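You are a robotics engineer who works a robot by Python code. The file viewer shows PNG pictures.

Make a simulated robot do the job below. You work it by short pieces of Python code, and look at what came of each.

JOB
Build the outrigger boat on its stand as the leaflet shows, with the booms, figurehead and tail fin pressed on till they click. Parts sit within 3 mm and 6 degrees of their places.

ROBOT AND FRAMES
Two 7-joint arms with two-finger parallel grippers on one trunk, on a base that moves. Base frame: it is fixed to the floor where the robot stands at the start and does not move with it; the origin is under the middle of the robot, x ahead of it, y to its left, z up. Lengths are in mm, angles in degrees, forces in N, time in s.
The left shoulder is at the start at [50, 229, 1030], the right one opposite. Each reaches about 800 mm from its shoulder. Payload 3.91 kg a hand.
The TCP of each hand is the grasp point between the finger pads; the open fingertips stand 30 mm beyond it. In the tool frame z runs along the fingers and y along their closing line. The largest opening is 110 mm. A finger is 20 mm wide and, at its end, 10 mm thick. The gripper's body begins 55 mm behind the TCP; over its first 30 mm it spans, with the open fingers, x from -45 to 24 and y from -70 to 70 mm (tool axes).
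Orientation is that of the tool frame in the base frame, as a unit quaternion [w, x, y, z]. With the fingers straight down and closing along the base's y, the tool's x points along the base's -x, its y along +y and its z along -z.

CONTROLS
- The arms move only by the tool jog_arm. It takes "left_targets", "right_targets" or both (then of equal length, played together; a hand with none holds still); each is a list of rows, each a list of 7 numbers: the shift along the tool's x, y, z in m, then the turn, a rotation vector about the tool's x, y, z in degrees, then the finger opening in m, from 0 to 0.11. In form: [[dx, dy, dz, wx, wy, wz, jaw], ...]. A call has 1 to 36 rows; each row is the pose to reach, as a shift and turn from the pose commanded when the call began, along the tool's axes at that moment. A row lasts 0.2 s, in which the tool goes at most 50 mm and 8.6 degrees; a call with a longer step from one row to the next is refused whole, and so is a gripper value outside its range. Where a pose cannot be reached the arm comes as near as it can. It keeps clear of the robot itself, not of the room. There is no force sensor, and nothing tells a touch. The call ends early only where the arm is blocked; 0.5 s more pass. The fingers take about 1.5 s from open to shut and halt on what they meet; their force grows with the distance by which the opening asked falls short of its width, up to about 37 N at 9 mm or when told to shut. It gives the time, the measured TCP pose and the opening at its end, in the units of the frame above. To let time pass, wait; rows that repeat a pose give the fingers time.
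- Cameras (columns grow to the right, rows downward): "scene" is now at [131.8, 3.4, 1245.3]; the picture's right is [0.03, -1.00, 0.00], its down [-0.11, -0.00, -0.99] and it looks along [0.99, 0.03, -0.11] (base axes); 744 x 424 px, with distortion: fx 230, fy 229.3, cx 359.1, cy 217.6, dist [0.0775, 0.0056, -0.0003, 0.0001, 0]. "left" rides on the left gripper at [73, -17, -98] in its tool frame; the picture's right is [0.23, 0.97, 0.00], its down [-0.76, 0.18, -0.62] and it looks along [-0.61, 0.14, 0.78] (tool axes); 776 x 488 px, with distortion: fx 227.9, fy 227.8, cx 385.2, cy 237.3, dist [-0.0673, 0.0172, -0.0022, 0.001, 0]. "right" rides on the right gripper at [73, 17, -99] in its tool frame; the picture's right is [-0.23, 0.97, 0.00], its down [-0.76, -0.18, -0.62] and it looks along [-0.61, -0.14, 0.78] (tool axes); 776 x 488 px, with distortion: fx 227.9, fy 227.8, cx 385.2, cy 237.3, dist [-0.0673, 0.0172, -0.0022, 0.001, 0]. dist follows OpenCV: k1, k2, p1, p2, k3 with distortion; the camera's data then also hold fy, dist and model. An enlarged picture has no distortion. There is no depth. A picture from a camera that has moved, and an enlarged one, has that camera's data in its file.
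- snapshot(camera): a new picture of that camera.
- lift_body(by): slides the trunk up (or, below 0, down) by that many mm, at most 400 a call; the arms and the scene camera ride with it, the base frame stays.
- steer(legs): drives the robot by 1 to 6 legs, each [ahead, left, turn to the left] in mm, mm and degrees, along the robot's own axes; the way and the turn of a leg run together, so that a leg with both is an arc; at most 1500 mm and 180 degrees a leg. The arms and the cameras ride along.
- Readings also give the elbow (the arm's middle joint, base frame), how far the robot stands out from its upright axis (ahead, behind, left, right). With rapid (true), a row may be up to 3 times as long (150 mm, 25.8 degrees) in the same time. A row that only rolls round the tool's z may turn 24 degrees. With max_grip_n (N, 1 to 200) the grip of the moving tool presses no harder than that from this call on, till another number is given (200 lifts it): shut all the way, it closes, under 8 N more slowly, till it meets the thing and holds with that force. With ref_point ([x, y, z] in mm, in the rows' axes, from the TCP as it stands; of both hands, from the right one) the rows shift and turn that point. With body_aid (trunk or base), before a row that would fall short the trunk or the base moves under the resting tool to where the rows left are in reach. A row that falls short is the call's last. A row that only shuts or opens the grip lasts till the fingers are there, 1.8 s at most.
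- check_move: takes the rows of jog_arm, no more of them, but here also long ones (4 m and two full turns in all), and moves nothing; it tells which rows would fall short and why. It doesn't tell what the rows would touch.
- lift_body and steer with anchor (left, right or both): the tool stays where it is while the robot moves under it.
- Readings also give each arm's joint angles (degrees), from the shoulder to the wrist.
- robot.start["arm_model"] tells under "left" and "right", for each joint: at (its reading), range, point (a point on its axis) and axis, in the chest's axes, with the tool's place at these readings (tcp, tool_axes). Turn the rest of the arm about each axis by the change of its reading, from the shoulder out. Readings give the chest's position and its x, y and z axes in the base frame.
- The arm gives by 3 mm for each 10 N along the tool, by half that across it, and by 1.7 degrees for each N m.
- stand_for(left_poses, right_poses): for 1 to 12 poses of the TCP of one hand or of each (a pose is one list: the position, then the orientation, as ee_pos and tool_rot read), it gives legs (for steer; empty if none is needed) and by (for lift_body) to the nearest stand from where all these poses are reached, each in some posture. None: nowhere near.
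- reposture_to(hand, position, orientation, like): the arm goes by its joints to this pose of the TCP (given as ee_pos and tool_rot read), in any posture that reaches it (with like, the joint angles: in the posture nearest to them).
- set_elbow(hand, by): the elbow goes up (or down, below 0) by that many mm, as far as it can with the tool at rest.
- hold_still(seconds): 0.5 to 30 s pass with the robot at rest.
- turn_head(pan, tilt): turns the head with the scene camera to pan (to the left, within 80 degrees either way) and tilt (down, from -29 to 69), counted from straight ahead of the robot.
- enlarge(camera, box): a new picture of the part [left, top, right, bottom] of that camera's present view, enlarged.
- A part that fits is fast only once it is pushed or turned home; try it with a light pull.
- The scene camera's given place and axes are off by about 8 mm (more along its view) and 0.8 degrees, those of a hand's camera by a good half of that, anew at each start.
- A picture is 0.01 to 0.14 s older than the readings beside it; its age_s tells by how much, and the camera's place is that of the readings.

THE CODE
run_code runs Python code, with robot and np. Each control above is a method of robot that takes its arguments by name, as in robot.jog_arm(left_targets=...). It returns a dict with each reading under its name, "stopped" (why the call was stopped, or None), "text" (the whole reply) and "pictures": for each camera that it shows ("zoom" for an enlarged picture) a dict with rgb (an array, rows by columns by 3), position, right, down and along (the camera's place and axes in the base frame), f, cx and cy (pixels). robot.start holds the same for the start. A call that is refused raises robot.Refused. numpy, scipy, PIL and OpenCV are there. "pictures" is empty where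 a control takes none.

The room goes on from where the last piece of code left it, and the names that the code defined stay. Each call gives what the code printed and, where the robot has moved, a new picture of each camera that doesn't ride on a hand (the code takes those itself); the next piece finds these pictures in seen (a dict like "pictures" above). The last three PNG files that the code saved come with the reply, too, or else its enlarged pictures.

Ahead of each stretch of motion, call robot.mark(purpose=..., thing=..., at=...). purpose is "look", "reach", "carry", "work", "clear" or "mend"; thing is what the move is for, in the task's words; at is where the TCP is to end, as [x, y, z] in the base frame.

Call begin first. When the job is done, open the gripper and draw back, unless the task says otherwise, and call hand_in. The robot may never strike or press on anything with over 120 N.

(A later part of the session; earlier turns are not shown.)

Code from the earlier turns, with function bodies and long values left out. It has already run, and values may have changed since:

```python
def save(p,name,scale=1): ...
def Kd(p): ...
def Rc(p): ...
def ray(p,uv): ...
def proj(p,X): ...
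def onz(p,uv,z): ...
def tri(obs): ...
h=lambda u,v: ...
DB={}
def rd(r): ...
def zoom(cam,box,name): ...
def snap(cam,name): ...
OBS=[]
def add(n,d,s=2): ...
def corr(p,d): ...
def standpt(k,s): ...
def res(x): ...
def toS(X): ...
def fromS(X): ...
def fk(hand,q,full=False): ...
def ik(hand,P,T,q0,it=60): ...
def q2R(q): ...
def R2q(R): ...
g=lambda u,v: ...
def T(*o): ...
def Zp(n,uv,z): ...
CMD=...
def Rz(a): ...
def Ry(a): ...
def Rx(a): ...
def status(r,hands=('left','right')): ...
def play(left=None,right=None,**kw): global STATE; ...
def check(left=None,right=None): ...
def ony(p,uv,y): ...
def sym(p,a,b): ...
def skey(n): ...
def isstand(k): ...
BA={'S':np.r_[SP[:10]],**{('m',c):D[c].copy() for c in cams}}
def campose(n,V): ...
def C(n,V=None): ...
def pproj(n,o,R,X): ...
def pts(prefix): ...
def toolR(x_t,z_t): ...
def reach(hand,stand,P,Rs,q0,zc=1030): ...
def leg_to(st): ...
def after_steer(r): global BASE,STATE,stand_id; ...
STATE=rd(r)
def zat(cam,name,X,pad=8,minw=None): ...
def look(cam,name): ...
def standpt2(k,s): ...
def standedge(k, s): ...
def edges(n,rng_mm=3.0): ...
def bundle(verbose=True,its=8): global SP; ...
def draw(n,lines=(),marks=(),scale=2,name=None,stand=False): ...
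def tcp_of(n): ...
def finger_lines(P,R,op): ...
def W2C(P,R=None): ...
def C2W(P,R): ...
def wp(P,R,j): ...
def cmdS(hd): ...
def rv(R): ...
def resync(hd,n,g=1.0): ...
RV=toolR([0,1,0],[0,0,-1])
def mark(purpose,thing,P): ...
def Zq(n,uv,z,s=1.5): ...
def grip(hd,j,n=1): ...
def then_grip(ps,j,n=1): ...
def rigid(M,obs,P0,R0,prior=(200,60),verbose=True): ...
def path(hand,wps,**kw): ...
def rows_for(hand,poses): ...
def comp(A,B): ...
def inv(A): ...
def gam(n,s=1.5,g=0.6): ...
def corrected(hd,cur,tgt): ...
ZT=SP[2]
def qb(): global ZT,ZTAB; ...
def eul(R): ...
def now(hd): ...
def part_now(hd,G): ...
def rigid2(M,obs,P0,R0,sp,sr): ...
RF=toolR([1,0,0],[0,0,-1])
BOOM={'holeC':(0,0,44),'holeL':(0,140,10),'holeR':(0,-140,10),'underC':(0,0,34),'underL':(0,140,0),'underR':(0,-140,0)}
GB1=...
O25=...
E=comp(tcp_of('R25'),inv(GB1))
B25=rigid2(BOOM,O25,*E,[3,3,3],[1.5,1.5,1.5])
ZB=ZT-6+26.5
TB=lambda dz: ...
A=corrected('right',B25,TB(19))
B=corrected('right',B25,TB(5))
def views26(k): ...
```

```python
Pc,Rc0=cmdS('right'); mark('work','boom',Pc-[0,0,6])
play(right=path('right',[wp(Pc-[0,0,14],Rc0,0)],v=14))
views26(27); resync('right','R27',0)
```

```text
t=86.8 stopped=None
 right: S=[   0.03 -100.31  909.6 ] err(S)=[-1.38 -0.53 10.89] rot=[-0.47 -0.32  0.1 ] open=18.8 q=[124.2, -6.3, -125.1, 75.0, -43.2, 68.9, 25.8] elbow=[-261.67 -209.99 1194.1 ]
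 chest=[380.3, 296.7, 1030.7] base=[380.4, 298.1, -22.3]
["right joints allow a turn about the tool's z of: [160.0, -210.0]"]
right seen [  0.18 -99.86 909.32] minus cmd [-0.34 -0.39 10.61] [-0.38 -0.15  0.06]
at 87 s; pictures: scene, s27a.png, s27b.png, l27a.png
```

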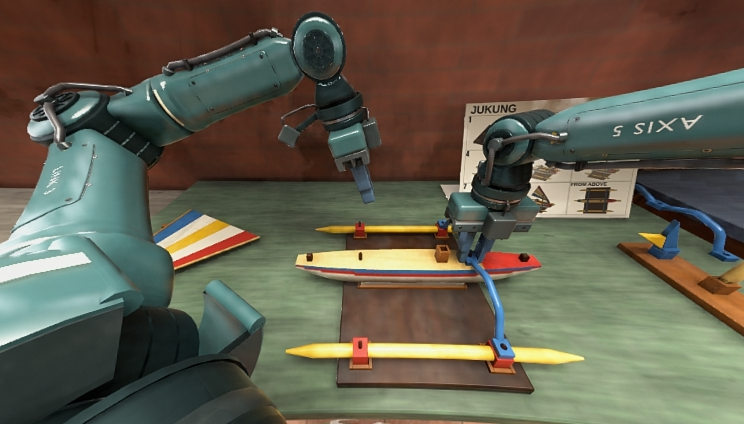

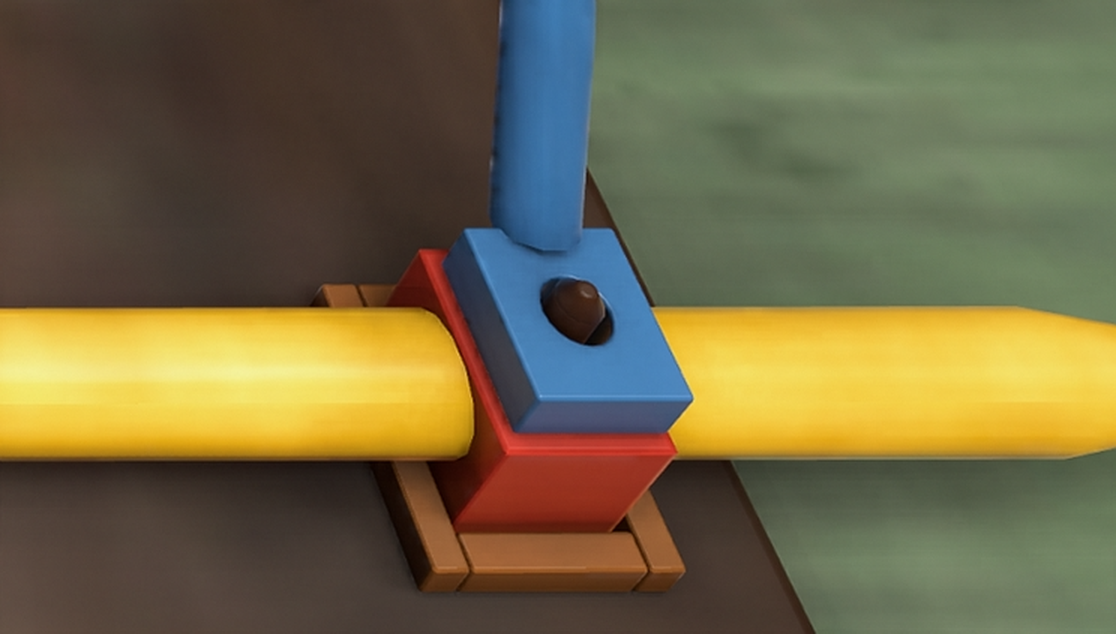

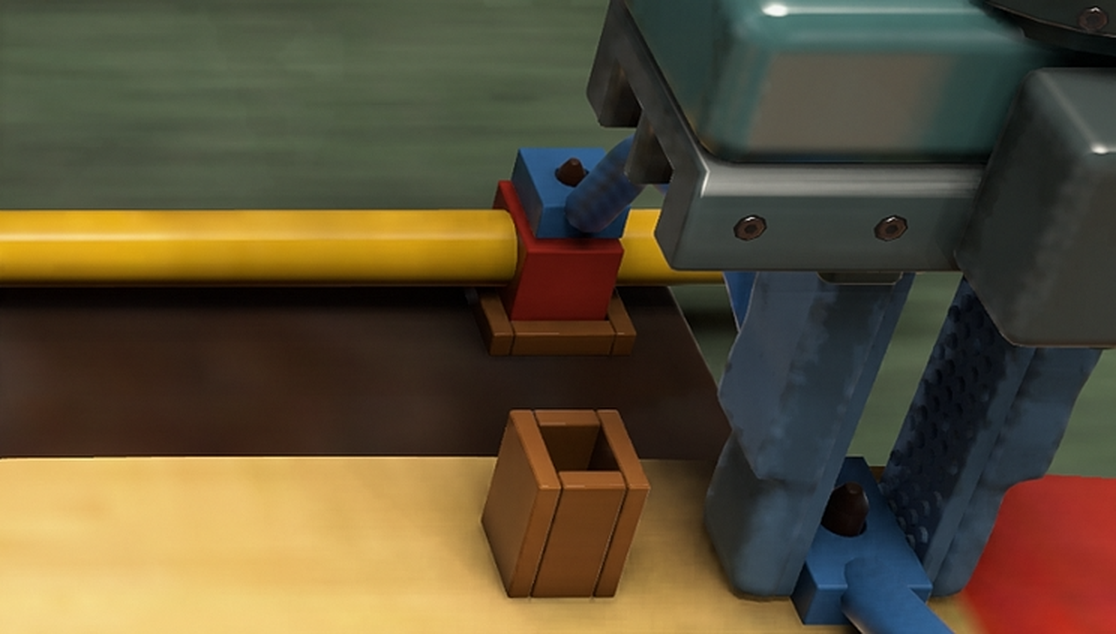

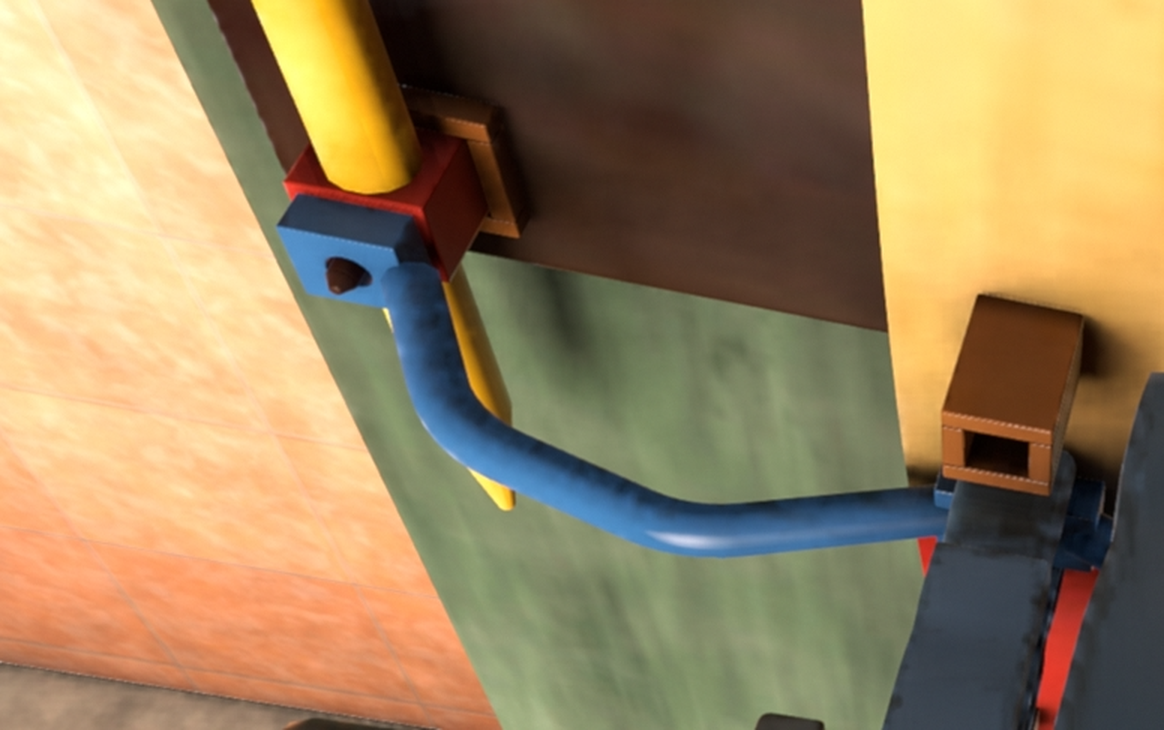

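```python
O27=[('s27a',1.5,{'Lt_fr':(465,229),'Lt_nr':(611,228),'Lt_fl':(540,400),'Lt_nl':(694,398),'Lb_fl':(514,433),'Lb_nl':(668,432),'Lb_fr':(443,262)}),
('s27b',1.5,{'Rt_fr':(518,149),'Rb_fl':(536,237),'Rb_nl':(622,237),'Cb_fl':(805,624),'Ct_nl':(932,585)}),
('l27a',1.5,{'Lt_fl':(276,227),'Lb_fl':(298,194),'Lb_fr':(413,215),'Lt_nl':(308,293),'Cb_fr':(1104,483)})]
add('s27a',{'NR.nl':(430,574),'NR.nr':(686,573),'NR.fl':(323,284),'FN.pegR':(586,292),'FN.Rt_fl':(420,249),'FN.Rt_nl':(505,453),'FN.Rt_nr':(677,452)},1.5)
add('s27b',{'FR.nl':(494,337),'FR.nr':(636,336),'H.st_sa':(541,489),'H.st_sf':(651,488),'H.st_pa':(510,410),'H.st_pf':(617,409),'H.pegF':(855,489)},1.5)
add('l27a',{'FN.pegR':(336,290),'NR.fl':(485,123),'NR.fr':(520,238),'H.st_sa':(942,411),'H.st_pa':(1052,430),'H.st_pf':(1050,496),'H.st_sf':(943,476),'FN.Rt_nl':(283,182),'FN.Rt_fl':(423,205)},1.5)
qb();B27=rigid2(BOOM,O27,*TB(0),[3,3,3],[1.5,1.5,1.5])
for k in['underL','underC','underR']: print(k,B27[1]@BOOM[k]+B27[0])
pts('FN.Rt');print('deck ~',toS(BA['H.pegF'])[2]-18)
zoom('right',[300,140,460,241],'r27a');gam('r27a',1.5,.5)
```

```text
med res 0.28 stand [806.05 279.08 823.07  13.21 139.82  99.76  37.07  33.09  43.
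  bad s27a [('NR.nl', np.float64(2.1))] 0/0 edges
  bad l27a [('FN.Rt_fl', np.float64(2.2))] 0/0 edges
P [   0.66 -100.36  845.  ] yaw,pitch(u),roll(v) [89.93 -0.22  0.33] sd [0.06 0.09 0.13 0.25 0.05 0.03] med 1.4 [(('s27a', 'Lt_nr'), 2.1), (('s27a', 'Lt_nl'), 2.2), (('s27b', 'Rt_fr'), 2.1)]
underL [-139.34 -100.19  844.46]
underC [   0.53 -100.16  879.  ]
underR [ 140.66 -100.52  845.54]
FN.Rt_fl [-126.5   -88.43  844.03]
FN.Rt_nl [-152.44  -88.22  844.41]
FN.Rt_nr [-153.89 -108.07  848.04]
deck ~ 877.8645362448323
at 87 s; pictures: r27a.png
```

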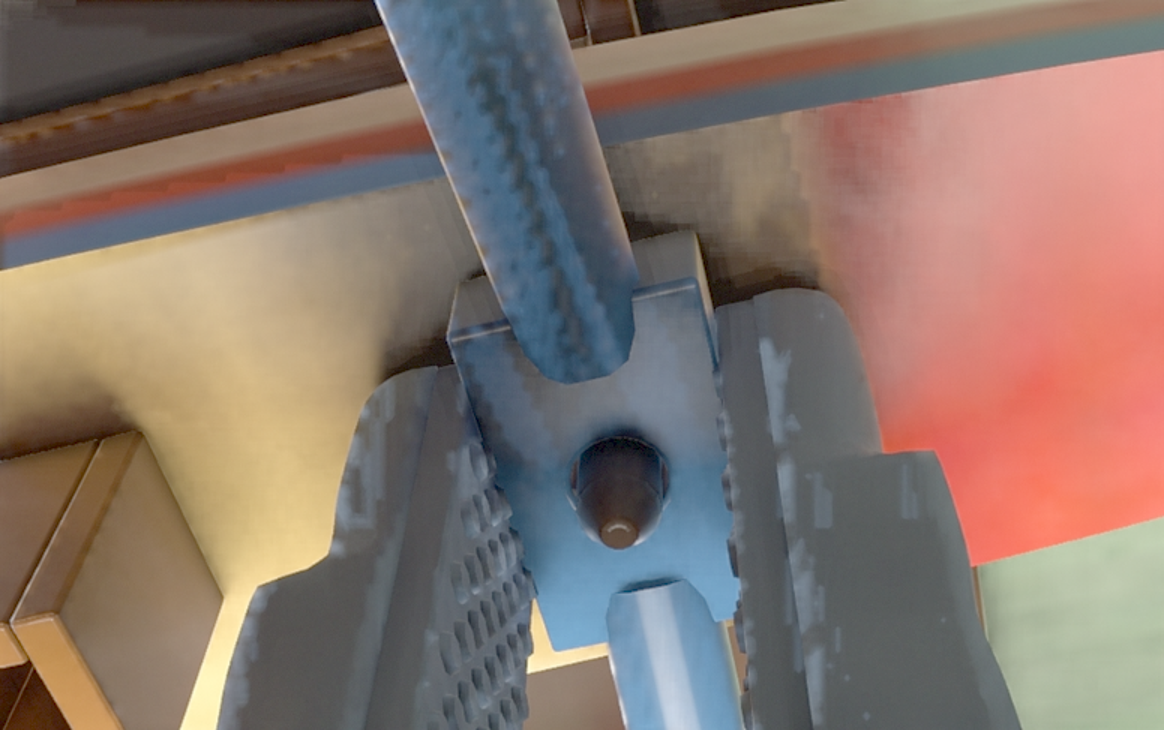

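```python
Pc,Rc0=cmdS('right'); mark('work','boom',[Pc[0],Pc[1],912])
play(right=path('right',[wp([Pc[0],Pc[1],913.2],Rc0,0)],v=18))
def same(name,ref):
    """the same enlarged box as an earlier picture"""
    return zoom(DB[ref]['cam'],BOX[ref],name)
look('left','L28');look('scene','S28');look('right','R28');resync('right','R28',0)
zat('scene','s28a',[[-140,-100,822],[-140,-100,880]],minw=100);zat('scene','s28b',[[140,-100,822],[140,-100,880],[0,-50,880]],minw=100);zoom('left',[200,165,345,256],'l28a')
for n in('s28a','s28b','l28a'): save(DB[n],n+'.png',1.5)
```

```text
t=88.9 stopped=None
 right: S=[  1.   -99.65 913.6 ] err(S)=[-0.4   0.17  0.4 ] rot=[-0.39 -0.08 -0.02] open=18.8 q=[124.7, -6.2, -124.7, 74.8, -42.9, 69.8, 25.8] elbow=[-258.57 -212.09 1194.8 ]
 chest=[380.6, 295.5, 1030.4] base=[380.4, 298.1, -22.3]
["right joints allow a turn about the tool's z of: [160.0, -210.0]"]
right seen [   0.62 -100.77  914.09] minus cmd [ 0.12 -1.28  0.89] [-0.37  0.06  0.06]
at 89 s; pictures: scene, s28a.png, s28b.png, l28a.png
```

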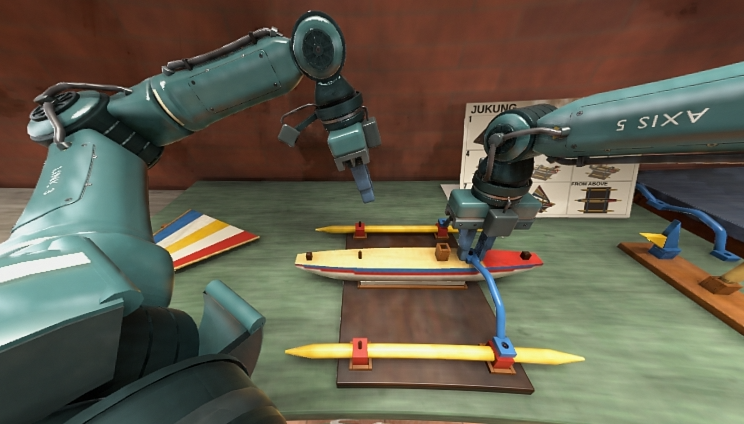

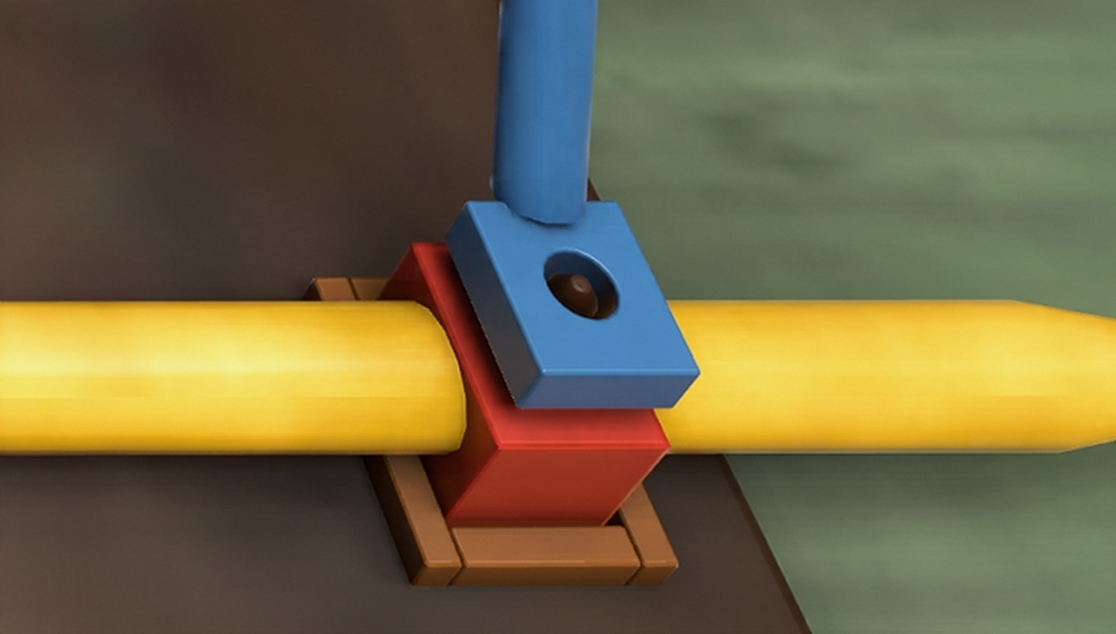

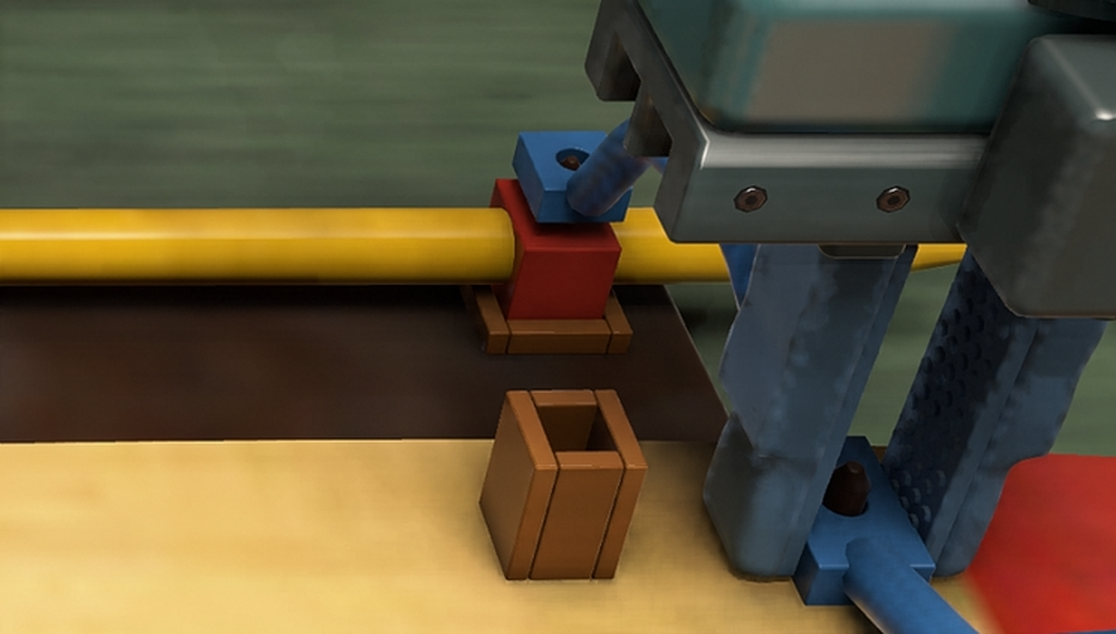

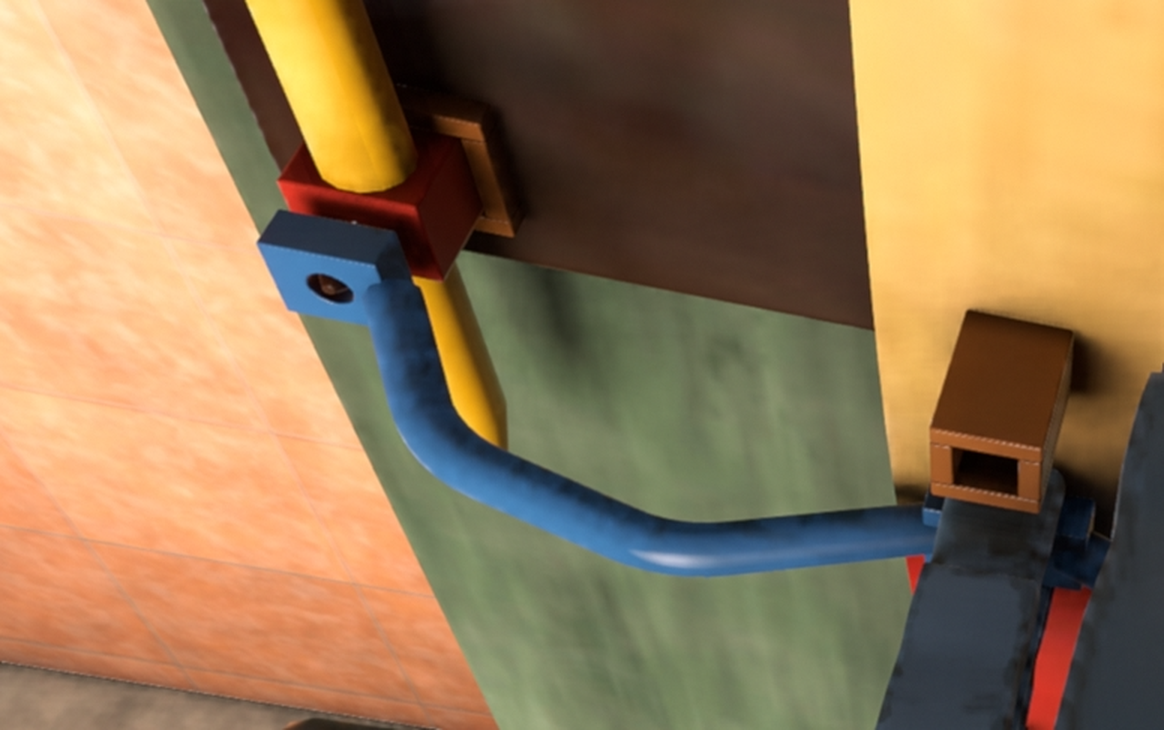

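```python
Pc,Rc0=cmdS('right')
play(right=then_grip(path('right',[wp([Pc[0],Pc[1],906.0],Rc0,0)],v=14),32))
look('scene','S29');look('left','L29')
zat('scene','s29a',[[-140,-100,822],[140,-100,860],[0,60,822]]);save(DB['s29a'],'s29a.png',1.5)
zoom('scene',[610,170,744,300],'s29h');save(DB['s29h'],'s29h.png',2);save(DB['l23h'],'l23h.png',2)
```

```text
t=90.9 stopped=None
 right: S=[   2.06 -102.57  908.6 ] err(S)=[ 0.66 -2.75  2.6 ] rot=[-0.04 -0.05  0.21] open=32.2 q=[123.9, -6.1, -124.9, 74.8, -43.3, 69.0, 25.6] elbow=[-261.96 -212.52 1193.2 ]
 chest=[380.5, 295.4, 1030.4] base=[380.4, 298.1, -22.3]
["right joints allow a turn about the tool's z of: [160.0, -210.0]"]
at 91 s; pictures: scene, s29a.png, s29h.png, l23h.png
```

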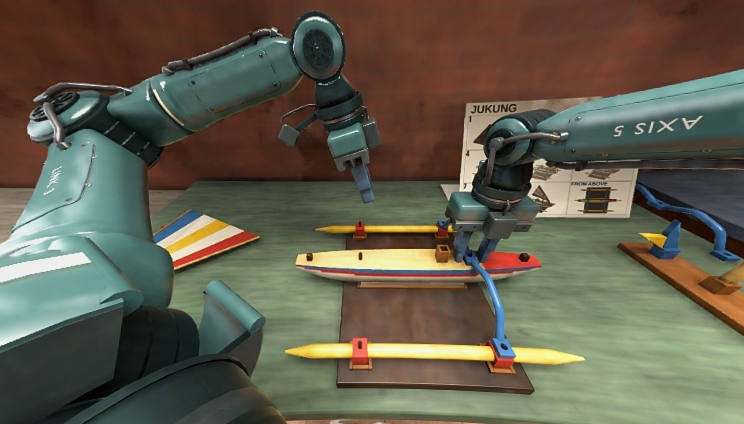

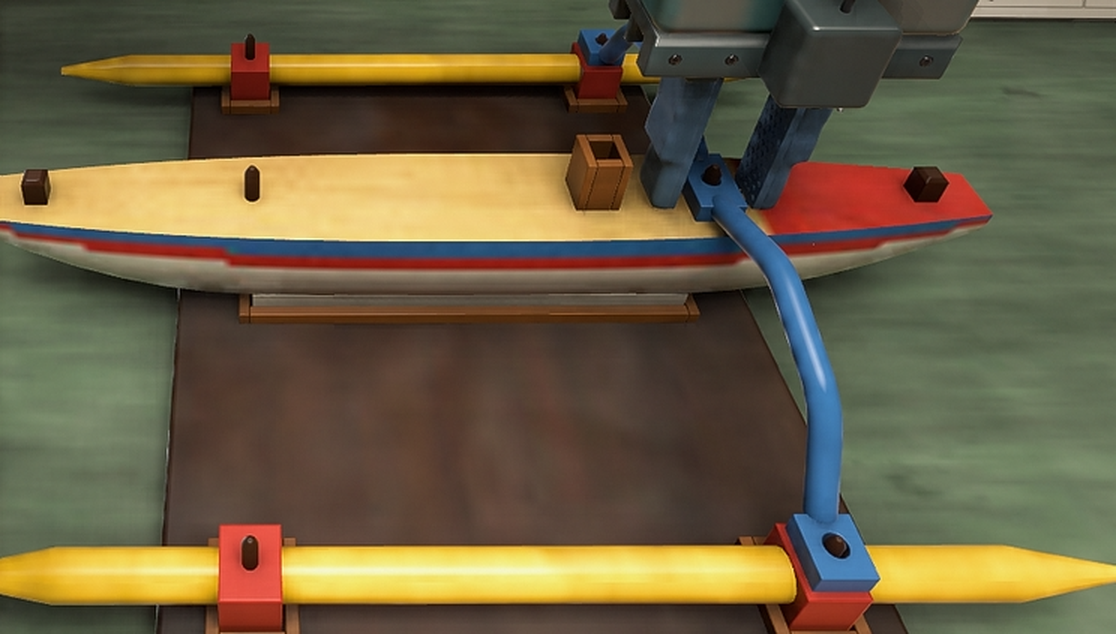

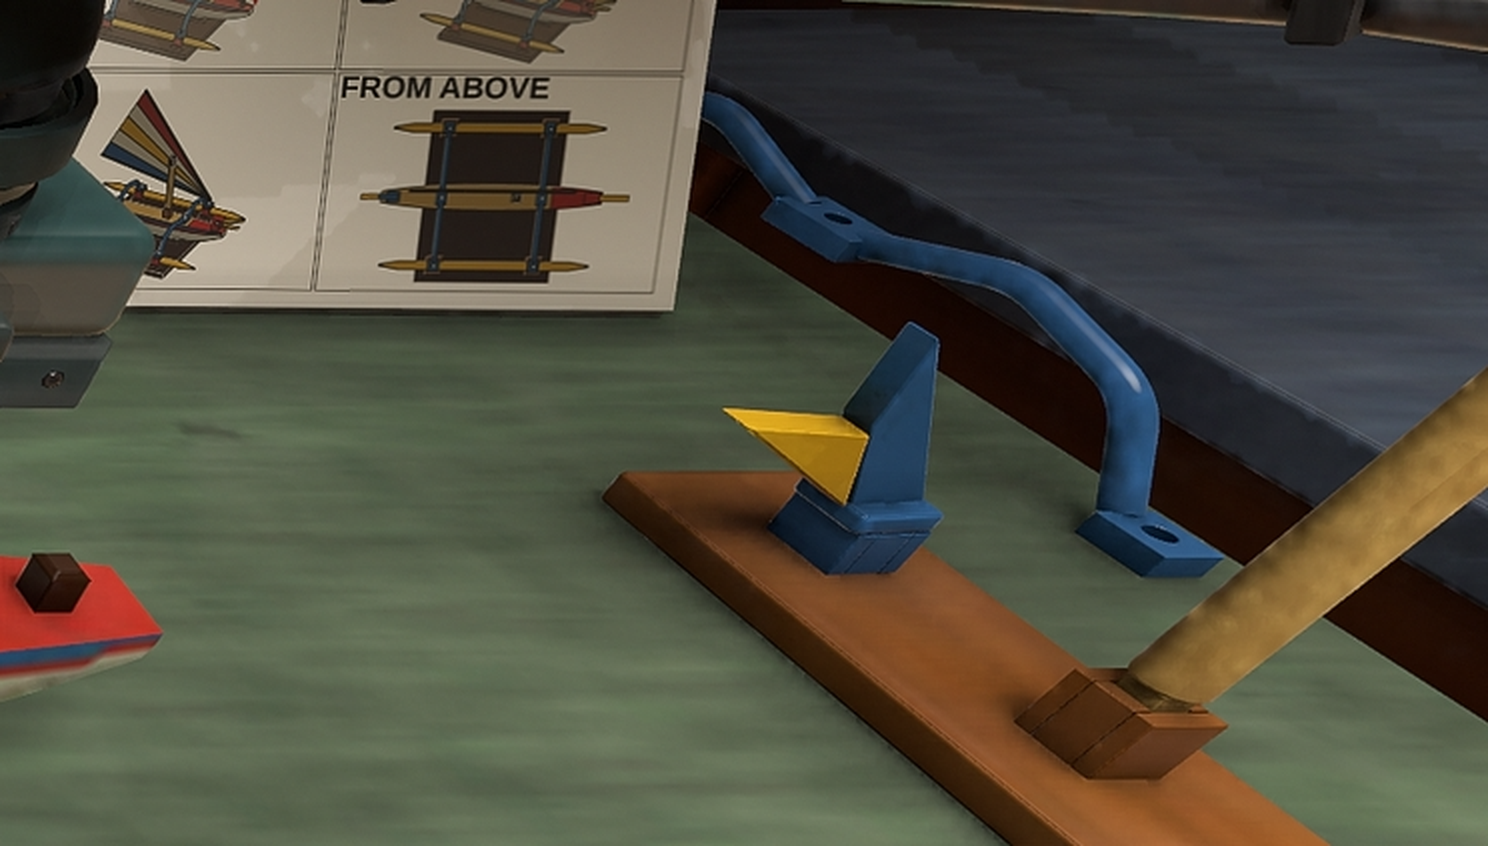

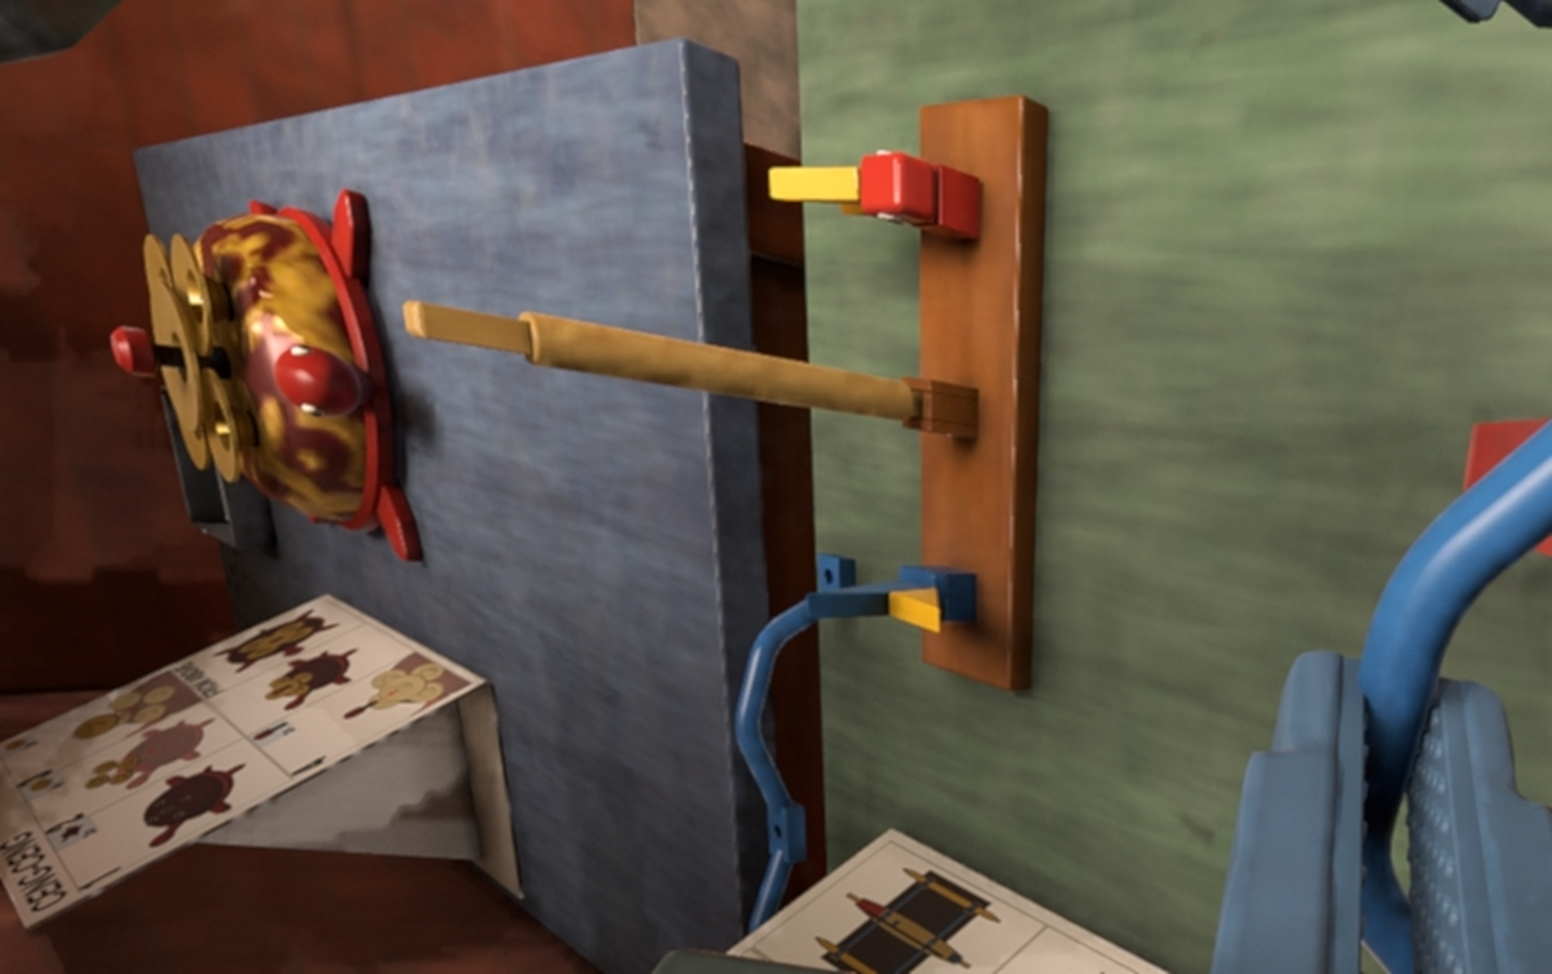

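```python
add('s29h',{'b2.holeC':(839,217),'b2.holeN':(1160,533),'lf.br':(673,312),'tf.ytip_f':(723,408),'tf.btip_f':(913,321),'tf.btip_n':(940,339),'tf.b_nl':(828,574),'tf.b_fl':(768,526),'ms.b_nl':(1087,779),'ms.b_fl':(1015,721),'ms.t_nl':(1139,713),'ms.t_fl':(1075,669),'tf.b_nr':(892,573)})
add('l23h',{'b2.holeC':(779,831),'b2.holeN':(829,576),'lf.br':(893,829),'tf.ytip_f':(939,632),'tf.btip_f':(811,617),'tf.btip_n':(811,593),'tf.b_nl':(974,574),'tf.b_fl':(976,620),'ms.b_nl':(977,391),'ms.b_fl':(976,437),'m.top':(405,317),'fh.b_nl':(981,178),'fh.b_fl':(980,240),'fh.tip_n':(770,168),'fh.tip_f':(770,198),'hd.nl':(1025,96),'m.sh':(530,337)})
add('r17a',{'ms.b_fl':(493,157),'ms.b_nl':(444,260),'ms.t_fl':(575,168),'ms.t_nl':(519,279),'fh.b_fl':(333,516),'fh.b_nl':(299,591),'fh.tip_f':(808,572),'fh.tip_n':(780,612),'hd.nl':(172,684)},1.5)
add('l0b',{'m.top':(392,901),'m.sh':(493,800),'fh.b_nl':(781,219),'fh.b_fl':(815,259),'fh.tip_n':(416,317),'fh.tip_f':(441,335),'ms.b_nl':(920,361),'ms.t_nl':(871,411),'tf.b_nl':(1039,478),'tf.b_nr':(993,478),'hd.nl':(797,153),'b2.holeC':(917,721)})
qb()
for p_ in('b2','lf','tf','ms','m.','fh','hd'): pts(p_)
for nm,o in[('leaflet tr',[('S0',(828,458)),('S2',(1311,185))]),('leaflet tl',[('S0',(663,462)),('S2',(932,207))]),('leaflet bl',[('S0',(667,593)),('S2',(917,433))])]: print(nm,T(*o))
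```

```text
med res 0.28 stand [806.   279.12 823.01  13.21 139.82  99.76  37.07  33.09  43.
  bad s29h [('ms.t_nl', np.float64(5.4))] 0/0 edges
  bad l23h [('m.top', np.float64(3.5))] 0/0 edges
  bad l0b [('fh.b_nl', np.float64(2.7)), ('ms.t_nl', np.float64(3.0)), ('hd.nl', np.float64(2.9))] 0/0 edges
b2.holeC [ 231.07 -647.21  843.12]
b2.holeN [  90.82 -646.92  809.95]
lf.br [ 223.48 -601.68  802.91]
tf.b_fl [  90.18 -512.2   814.44]
tf.b_nl [  68.89 -512.39  814.71]
tf.b_nr [  66.47 -529.08  816.74]
tf.btip_f [  83.81 -488.11  905.25]
tf.btip_n [  74.36 -486.37  905.86]
tf.ytip_f [  83.99 -454.21  871.79]
ms.b_fl [   9.93 -513.08  813.78]
ms.b_nl [ -10.33 -512.35  814.07]
ms.t_fl [   9.92 -512.99  836.74]
ms.t_nl [  -9.78 -509.3   840.73]
m.sh [  -0.79 -521.55  974.87]
m.top [  -1.02 -521.16 1003.63]
fh.b_fl [ -69.81 -511.65  815.16]
fh.b_nl [ -90.82 -511.22  815.19]
fh.tip_f [ -75.31 -601.47  854.53]
fh.tip_n [ -85.31 -601.18  854.88]
hd.nl [-119.82 -488.19  811.78]
leaflet tr (array([ 378.66, -606.84, 1064.85]), [0.6, 0.6])
leaflet tl (array([ 388.52, -181.98, 1065.49]), [1.3, 1.3])
leaflet bl (array([ 228.87, -177.24,  807.91]), [0.2, 0.2])
at 91 s; pictures: none, as the robot has not moved
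```

```python
def seg_d(A,B,P):
    t=np.clip((P-A)@(B-A)/((B-A)@(B-A)),0,1); return np.linalg.norm(A+t*(B-A)-P)
q0=STATE['right_joint angles']
l20=np.radians(20)
poses=[('boom2',[231,-647,866],RF),('boom2 up',[200,-647,1050],RF),('boom2 pl',[0,100,910],RF),('fin',[79.5,-530,850],toolR([0,-1,0],[0,np.sin(l20),-np.cos(l20)])),('fin pl',[0,187,915],toolR([0,-1,0],[0,np.sin(l20),-np.cos(l20)])),
('fin v',[79.5,-523,850],RV),('fin v pl',[0,195,915],RV),('fig',[-80,-522,855],RV),('fig pl',[0,-195,920],RV),('mast',[0,-522,985],RV),('mast pl',[0,-50,1090],RV)]
for st,zc in [((-390,-150,27),1151),((-395,-170,30),1161)]:
  print(st,zc)
  for nm,P,Rs in poses:
    q,e,ea=reach('right',st,P,Rs,q0,zc); _,_,pp,_=fk('right',q,True); W=pp@Rz(st[2]).T+[st[0],st[1],zc]
    top=np.array([0,-522,1004.])
    print('  ',nm,q.round(),round(e,1),round(ea,1),'elbow',W[3].round(),'mast gap',round(min(seg_d(W[1],W[3],top),seg_d(W[3],W[5],top))))
# the gripper body's half width, from the scene picture
zat('scene','s29g',[[0,-170,960],[0,-30,1000],[0,-100,900]]);T29=now('right');P,R=T29
draw('s29g',lines=[np.array([[x,-62,-55],[x,62,-55],[x,62,-75],[x,-62,-75],[x,-62,-55]])@R.T+P for x in(-20,)],scale=1.5)
```

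```text
(-390, -150, 27) 1151
   boom2 [ 111.   79. -147.   47.  -60.   68.  -13.] 0.1 0.0 elbow [ -39. -567. 1161.] mast gap 149
   boom2 up [ 154.   90. -134.   59. -101.  107.   -6.] 0.0 0.0 elbow [ -85. -600. 1156.] mast gap 189
   boom2 pl [ 120.  -14. -143.   79.  -35.   49.   82.] 0.0 0.0 elbow [ -42. -134. 1284.] mast gap 341
   fin [ 133.  125. -129.   97.  -93.   89.   98.] 0.0 0.0 elbow [-220. -616. 1029.] mast gap 82
   fin pl [ 118.  -19. -147.   72.  -19.   30.  161.] 0.0 0.0 elbow [ -60. -111. 1274.] mast gap 341
   fin v [ 129.  119. -133.  108. -109.   88.  -67.] 0.0 0.0 elbow [-203. -624. 1055.] mast gap 48
   fin v pl [ 100.  -22. -127.   44.  -52.   71.   -7.] 0.0 0.0 elbow [ -52.  -89. 1190.] mast gap 341
   fig [ 107.  147. -119.  135. -114.   87.  -71.] 0.0 0.0 elbow [-369. -602. 1068.] mast gap 90
   fig pl [ 130.   46. -146.  133.  -85.   55.    9.] 0.1 0.0 elbow [  18. -440. 1283.] mast gap 271
   mast [ 123.  128. -101.  127.  -97.  115.  -64.] 0.0 0.0 elbow [-254. -626. 1052.] mast gap 156
   mast pl [ 138.   24. -123.  108.  -50.   72.    1.] 0.0 0.0 elbow [ -11. -340. 1359.] mast gap 330
(-395, -170, 30) 1161
   boom2 [ 115.   84. -147.   51.  -66.   67.   -9.] 0.0 0.0 elbow [ -43. -585. 1165.] mast gap 157
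   boom2 up [ 142.   96. -118.   64. -105.  110.   -3.] 0.0 0.0 elbow [ -83. -612. 1145.] mast gap 184
   boom2 pl [ 117.  -13. -144.   76.  -35.   49.   83.] 0.0 0.0 elbow [ -41. -135. 1283.] mast gap 336
   fin [ 131.  128. -128.   99.  -95.   87.   99.] 0.0 0.0 elbow [-220. -626. 1034.] mast gap 85
   fin pl [ 115.  -18. -147.   69.  -23.   32.  165.] 0.1 0.0 elbow [ -54. -117. 1268.] mast gap 336
   fin v [ 126.  121. -132.  110. -110.   87.  -64.] 0.0 0.0 elbow [-198. -636. 1064.] mast gap 52
   fin v pl [  97.  -22. -128.   37.  -52.   72.   -9.] 0.1 0.0 elbow [ -60.  -89. 1184.] mast gap 336
   fig [ 101.  147. -121.  136. -114.   80.  -66.] 0.0 0.0 elbow [-357. -624. 1103.] mast gap 90
   fig pl [ 128.   46. -146.  132.  -87.   54.   12.] 0.0 0.0 elbow [  32. -438. 1284.] mast gap 272
   mast [ 123.  132. -101.  129.  -98.  115.  -62.] 0.0 0.0 elbow [-251. -634. 1053.] mast gap 156
   mast pl [ 137.   24. -125.  107.  -51.   71.    2.] 0.0 0.0 elbow [  -4. -338. 1366.] mast gap 328
at 91 s; pictures: s29g_o.png
```

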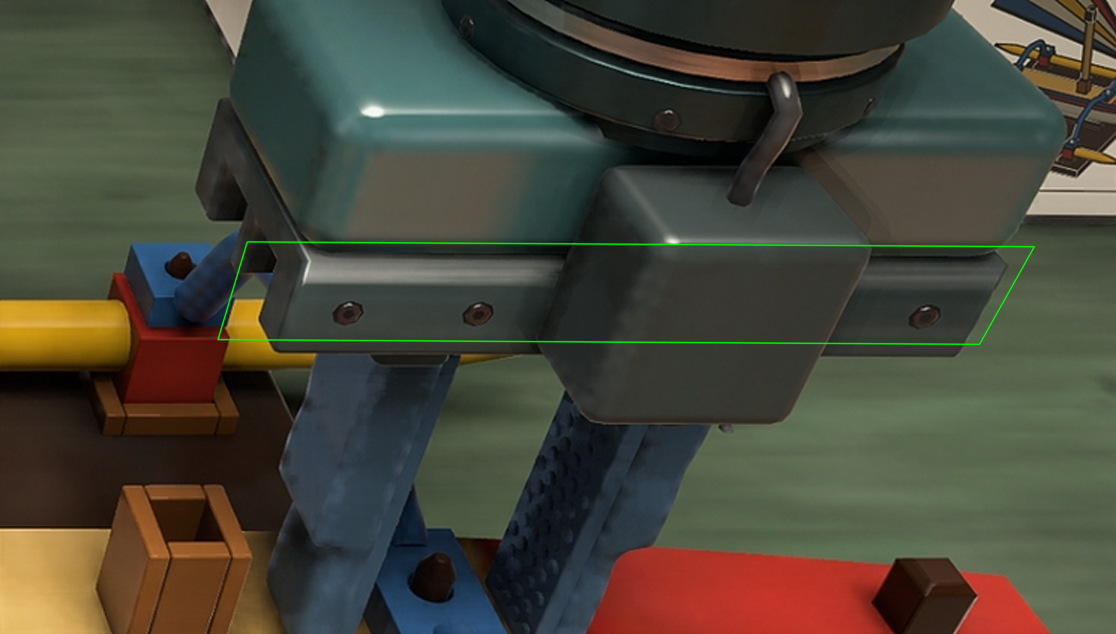

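```python
def after_lift(r,by):
    global STATE
    for hd in CMD: CMD[hd][0]=CMD[hd][0]+[0,0,by]
    STATE=rd(r); print(status(r))
P,R=cmdS('right'); mark('clear','boom',P+[0,0,170])
r=robot.lift_body(by=170); after_lift(r,170)
if not r['stopped']:
    leg=leg_to((-392,-155,28)); print(leg)
    mark('reach','boom',[-12,110,1076])
    r=robot.steer(legs=[leg]); print(r['stopped']); after_steer(r)
    r=robot.turn_head(pan=-33,tilt=44); STATE=rd(r)
    look('scene','S30');look('left','L30');look('right','R30');save(DB['S30'],'S30.png',2);save(DB['L30'],'L30.png',1.2);save(DB['R30'],'R30.png',1.2)
```

```text
t=93.6 stopped=None
 left: S=[  61.65   91.51 1177.9 ] err(S)=[ 0.58  1.95 -2.1 ] rot=[-0.26  0.07  0.37] open=24.1 q=[117.5, 67.7, -90.8, 115.5, 111.7, -90.5, -3.2] elbow=[  26.16  430.29 1263.9 ]
 right: S=[   1.16 -100.04 1075.6 ] err(S)=[-0.27 -0.17 -0.4 ] rot=[-0.18  0.17  0.21] open=31.8 q=[123.9, -6.3, -125.3, 75.0, -43.0, 68.6, 25.6] elbow=[-260.5  -209.52 1359.7 ]
 chest=[381.4, 296.4, 1202.2] base=[380.4, 298.1, -22.3]
[37.819944167906854, -283.22056535880233, 63.51480861754642]
None
t=96.9 stopped=None
 left: S=[-164.17  257.11 1178.9 ] err(S)=[-4.5  -0.26 -1.1 ] rot=[-0.1  -0.3   0.34] open=24.1 q=[117.6, 67.7, -90.8, 115.5, 111.8, -90.6, -3.2] elbow=[-484.36  369.49 1266.7 ]
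 right: S=[ -18.78  118.61 1076.5 ] err(S)=[-3.94 -2.88  0.5 ] rot=[ 0.13 -0.05  0.14] open=31.8 q=[123.9, -6.2, -125.2, 75.0, -42.9, 68.6, 25.6] elbow=[ -29.34 -163.86 1361.7 ]
 chest=[463.2, 36.6, 1200.5] base=[464.3, 38.7, 42.0]
base in S [-387.62 -155.94    0.  ] 28.78519138245358
at 99 s; pictures: scene, S30.png, L30.png, R30.png
```

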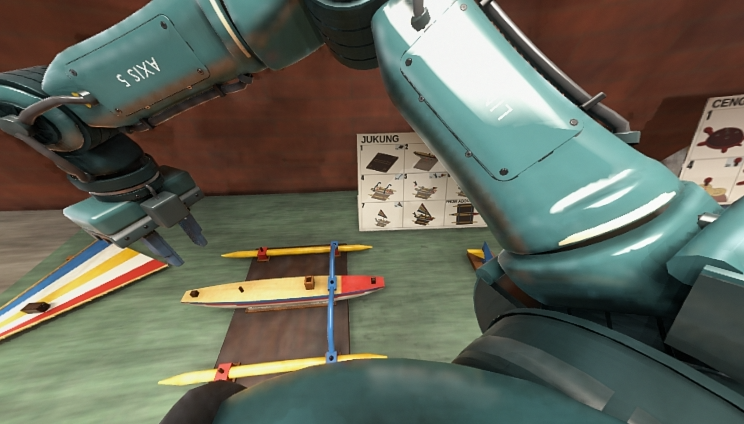

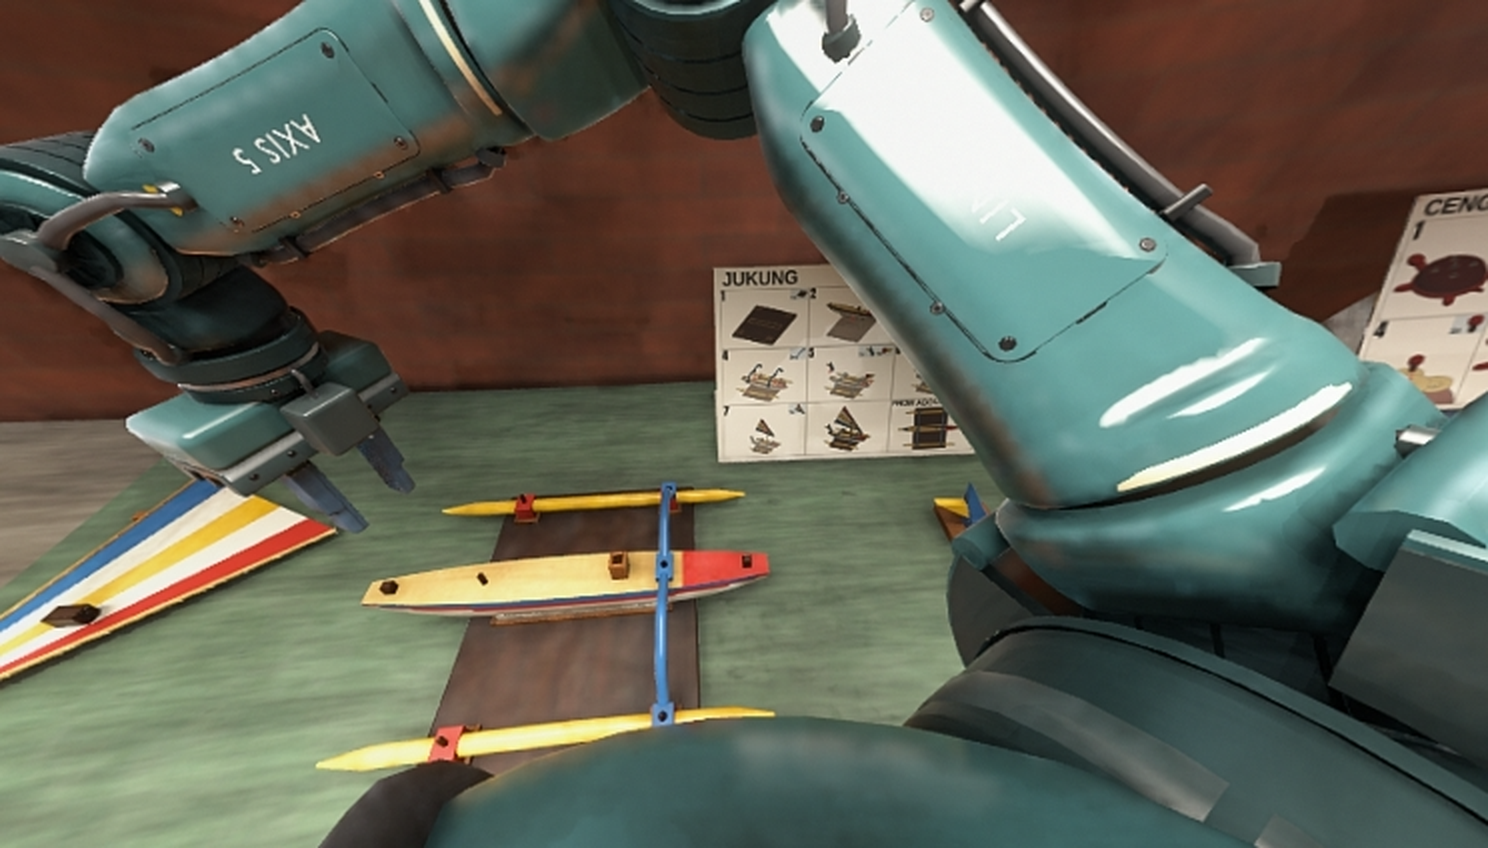

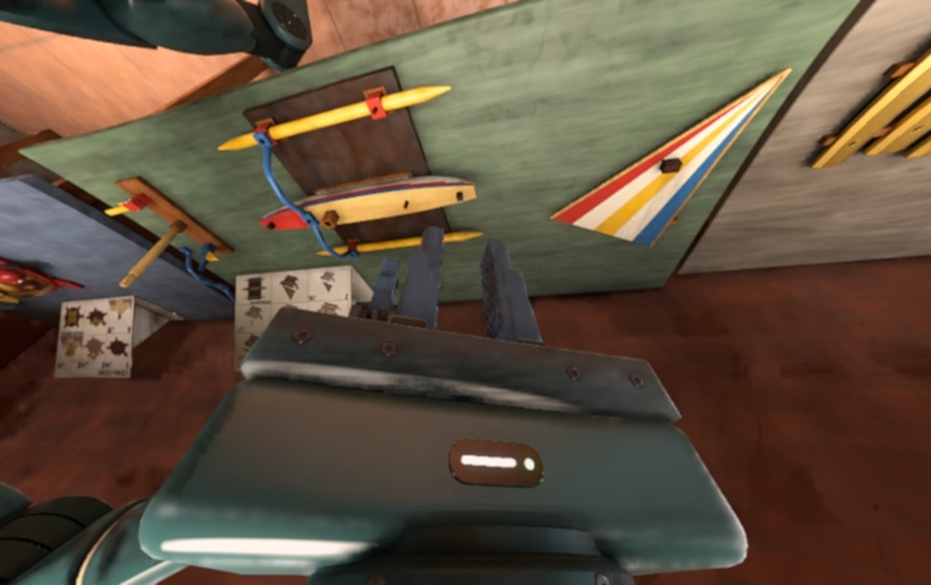

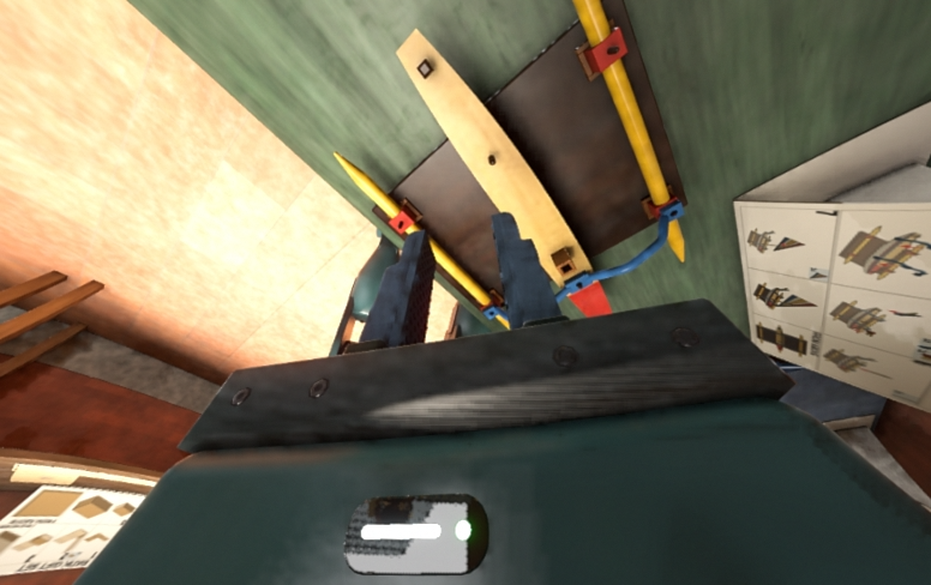

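```python
zat('scene','s30a',[[140,120,822],[140,-120,850],[0,210,880],[0,-200,880]]);zat('scene','s30b',[[-140,125,822],[-140,-120,850],[-20,110,822]])
zat('right','r30a',[[0,220,880],[140,120,822],[0,-50,900],[140,-110,830]]);zat('left','l30a',[[-160,120,822],[-160,-120,822],[0,220,880],[0,-60,900]])
print([edges(n,5) for n in['s30a','s30b','r30a','l30a']])
save(DB['s30a'],'s30a.png',2);save(DB['r30a'],'r30a.png',2);save(DB['l30a'],'l30a.png',2)
```

```text
[2, 1, 3, 2]
at 99 s; pictures: s30a.png, r30a.png, l30a.png
```

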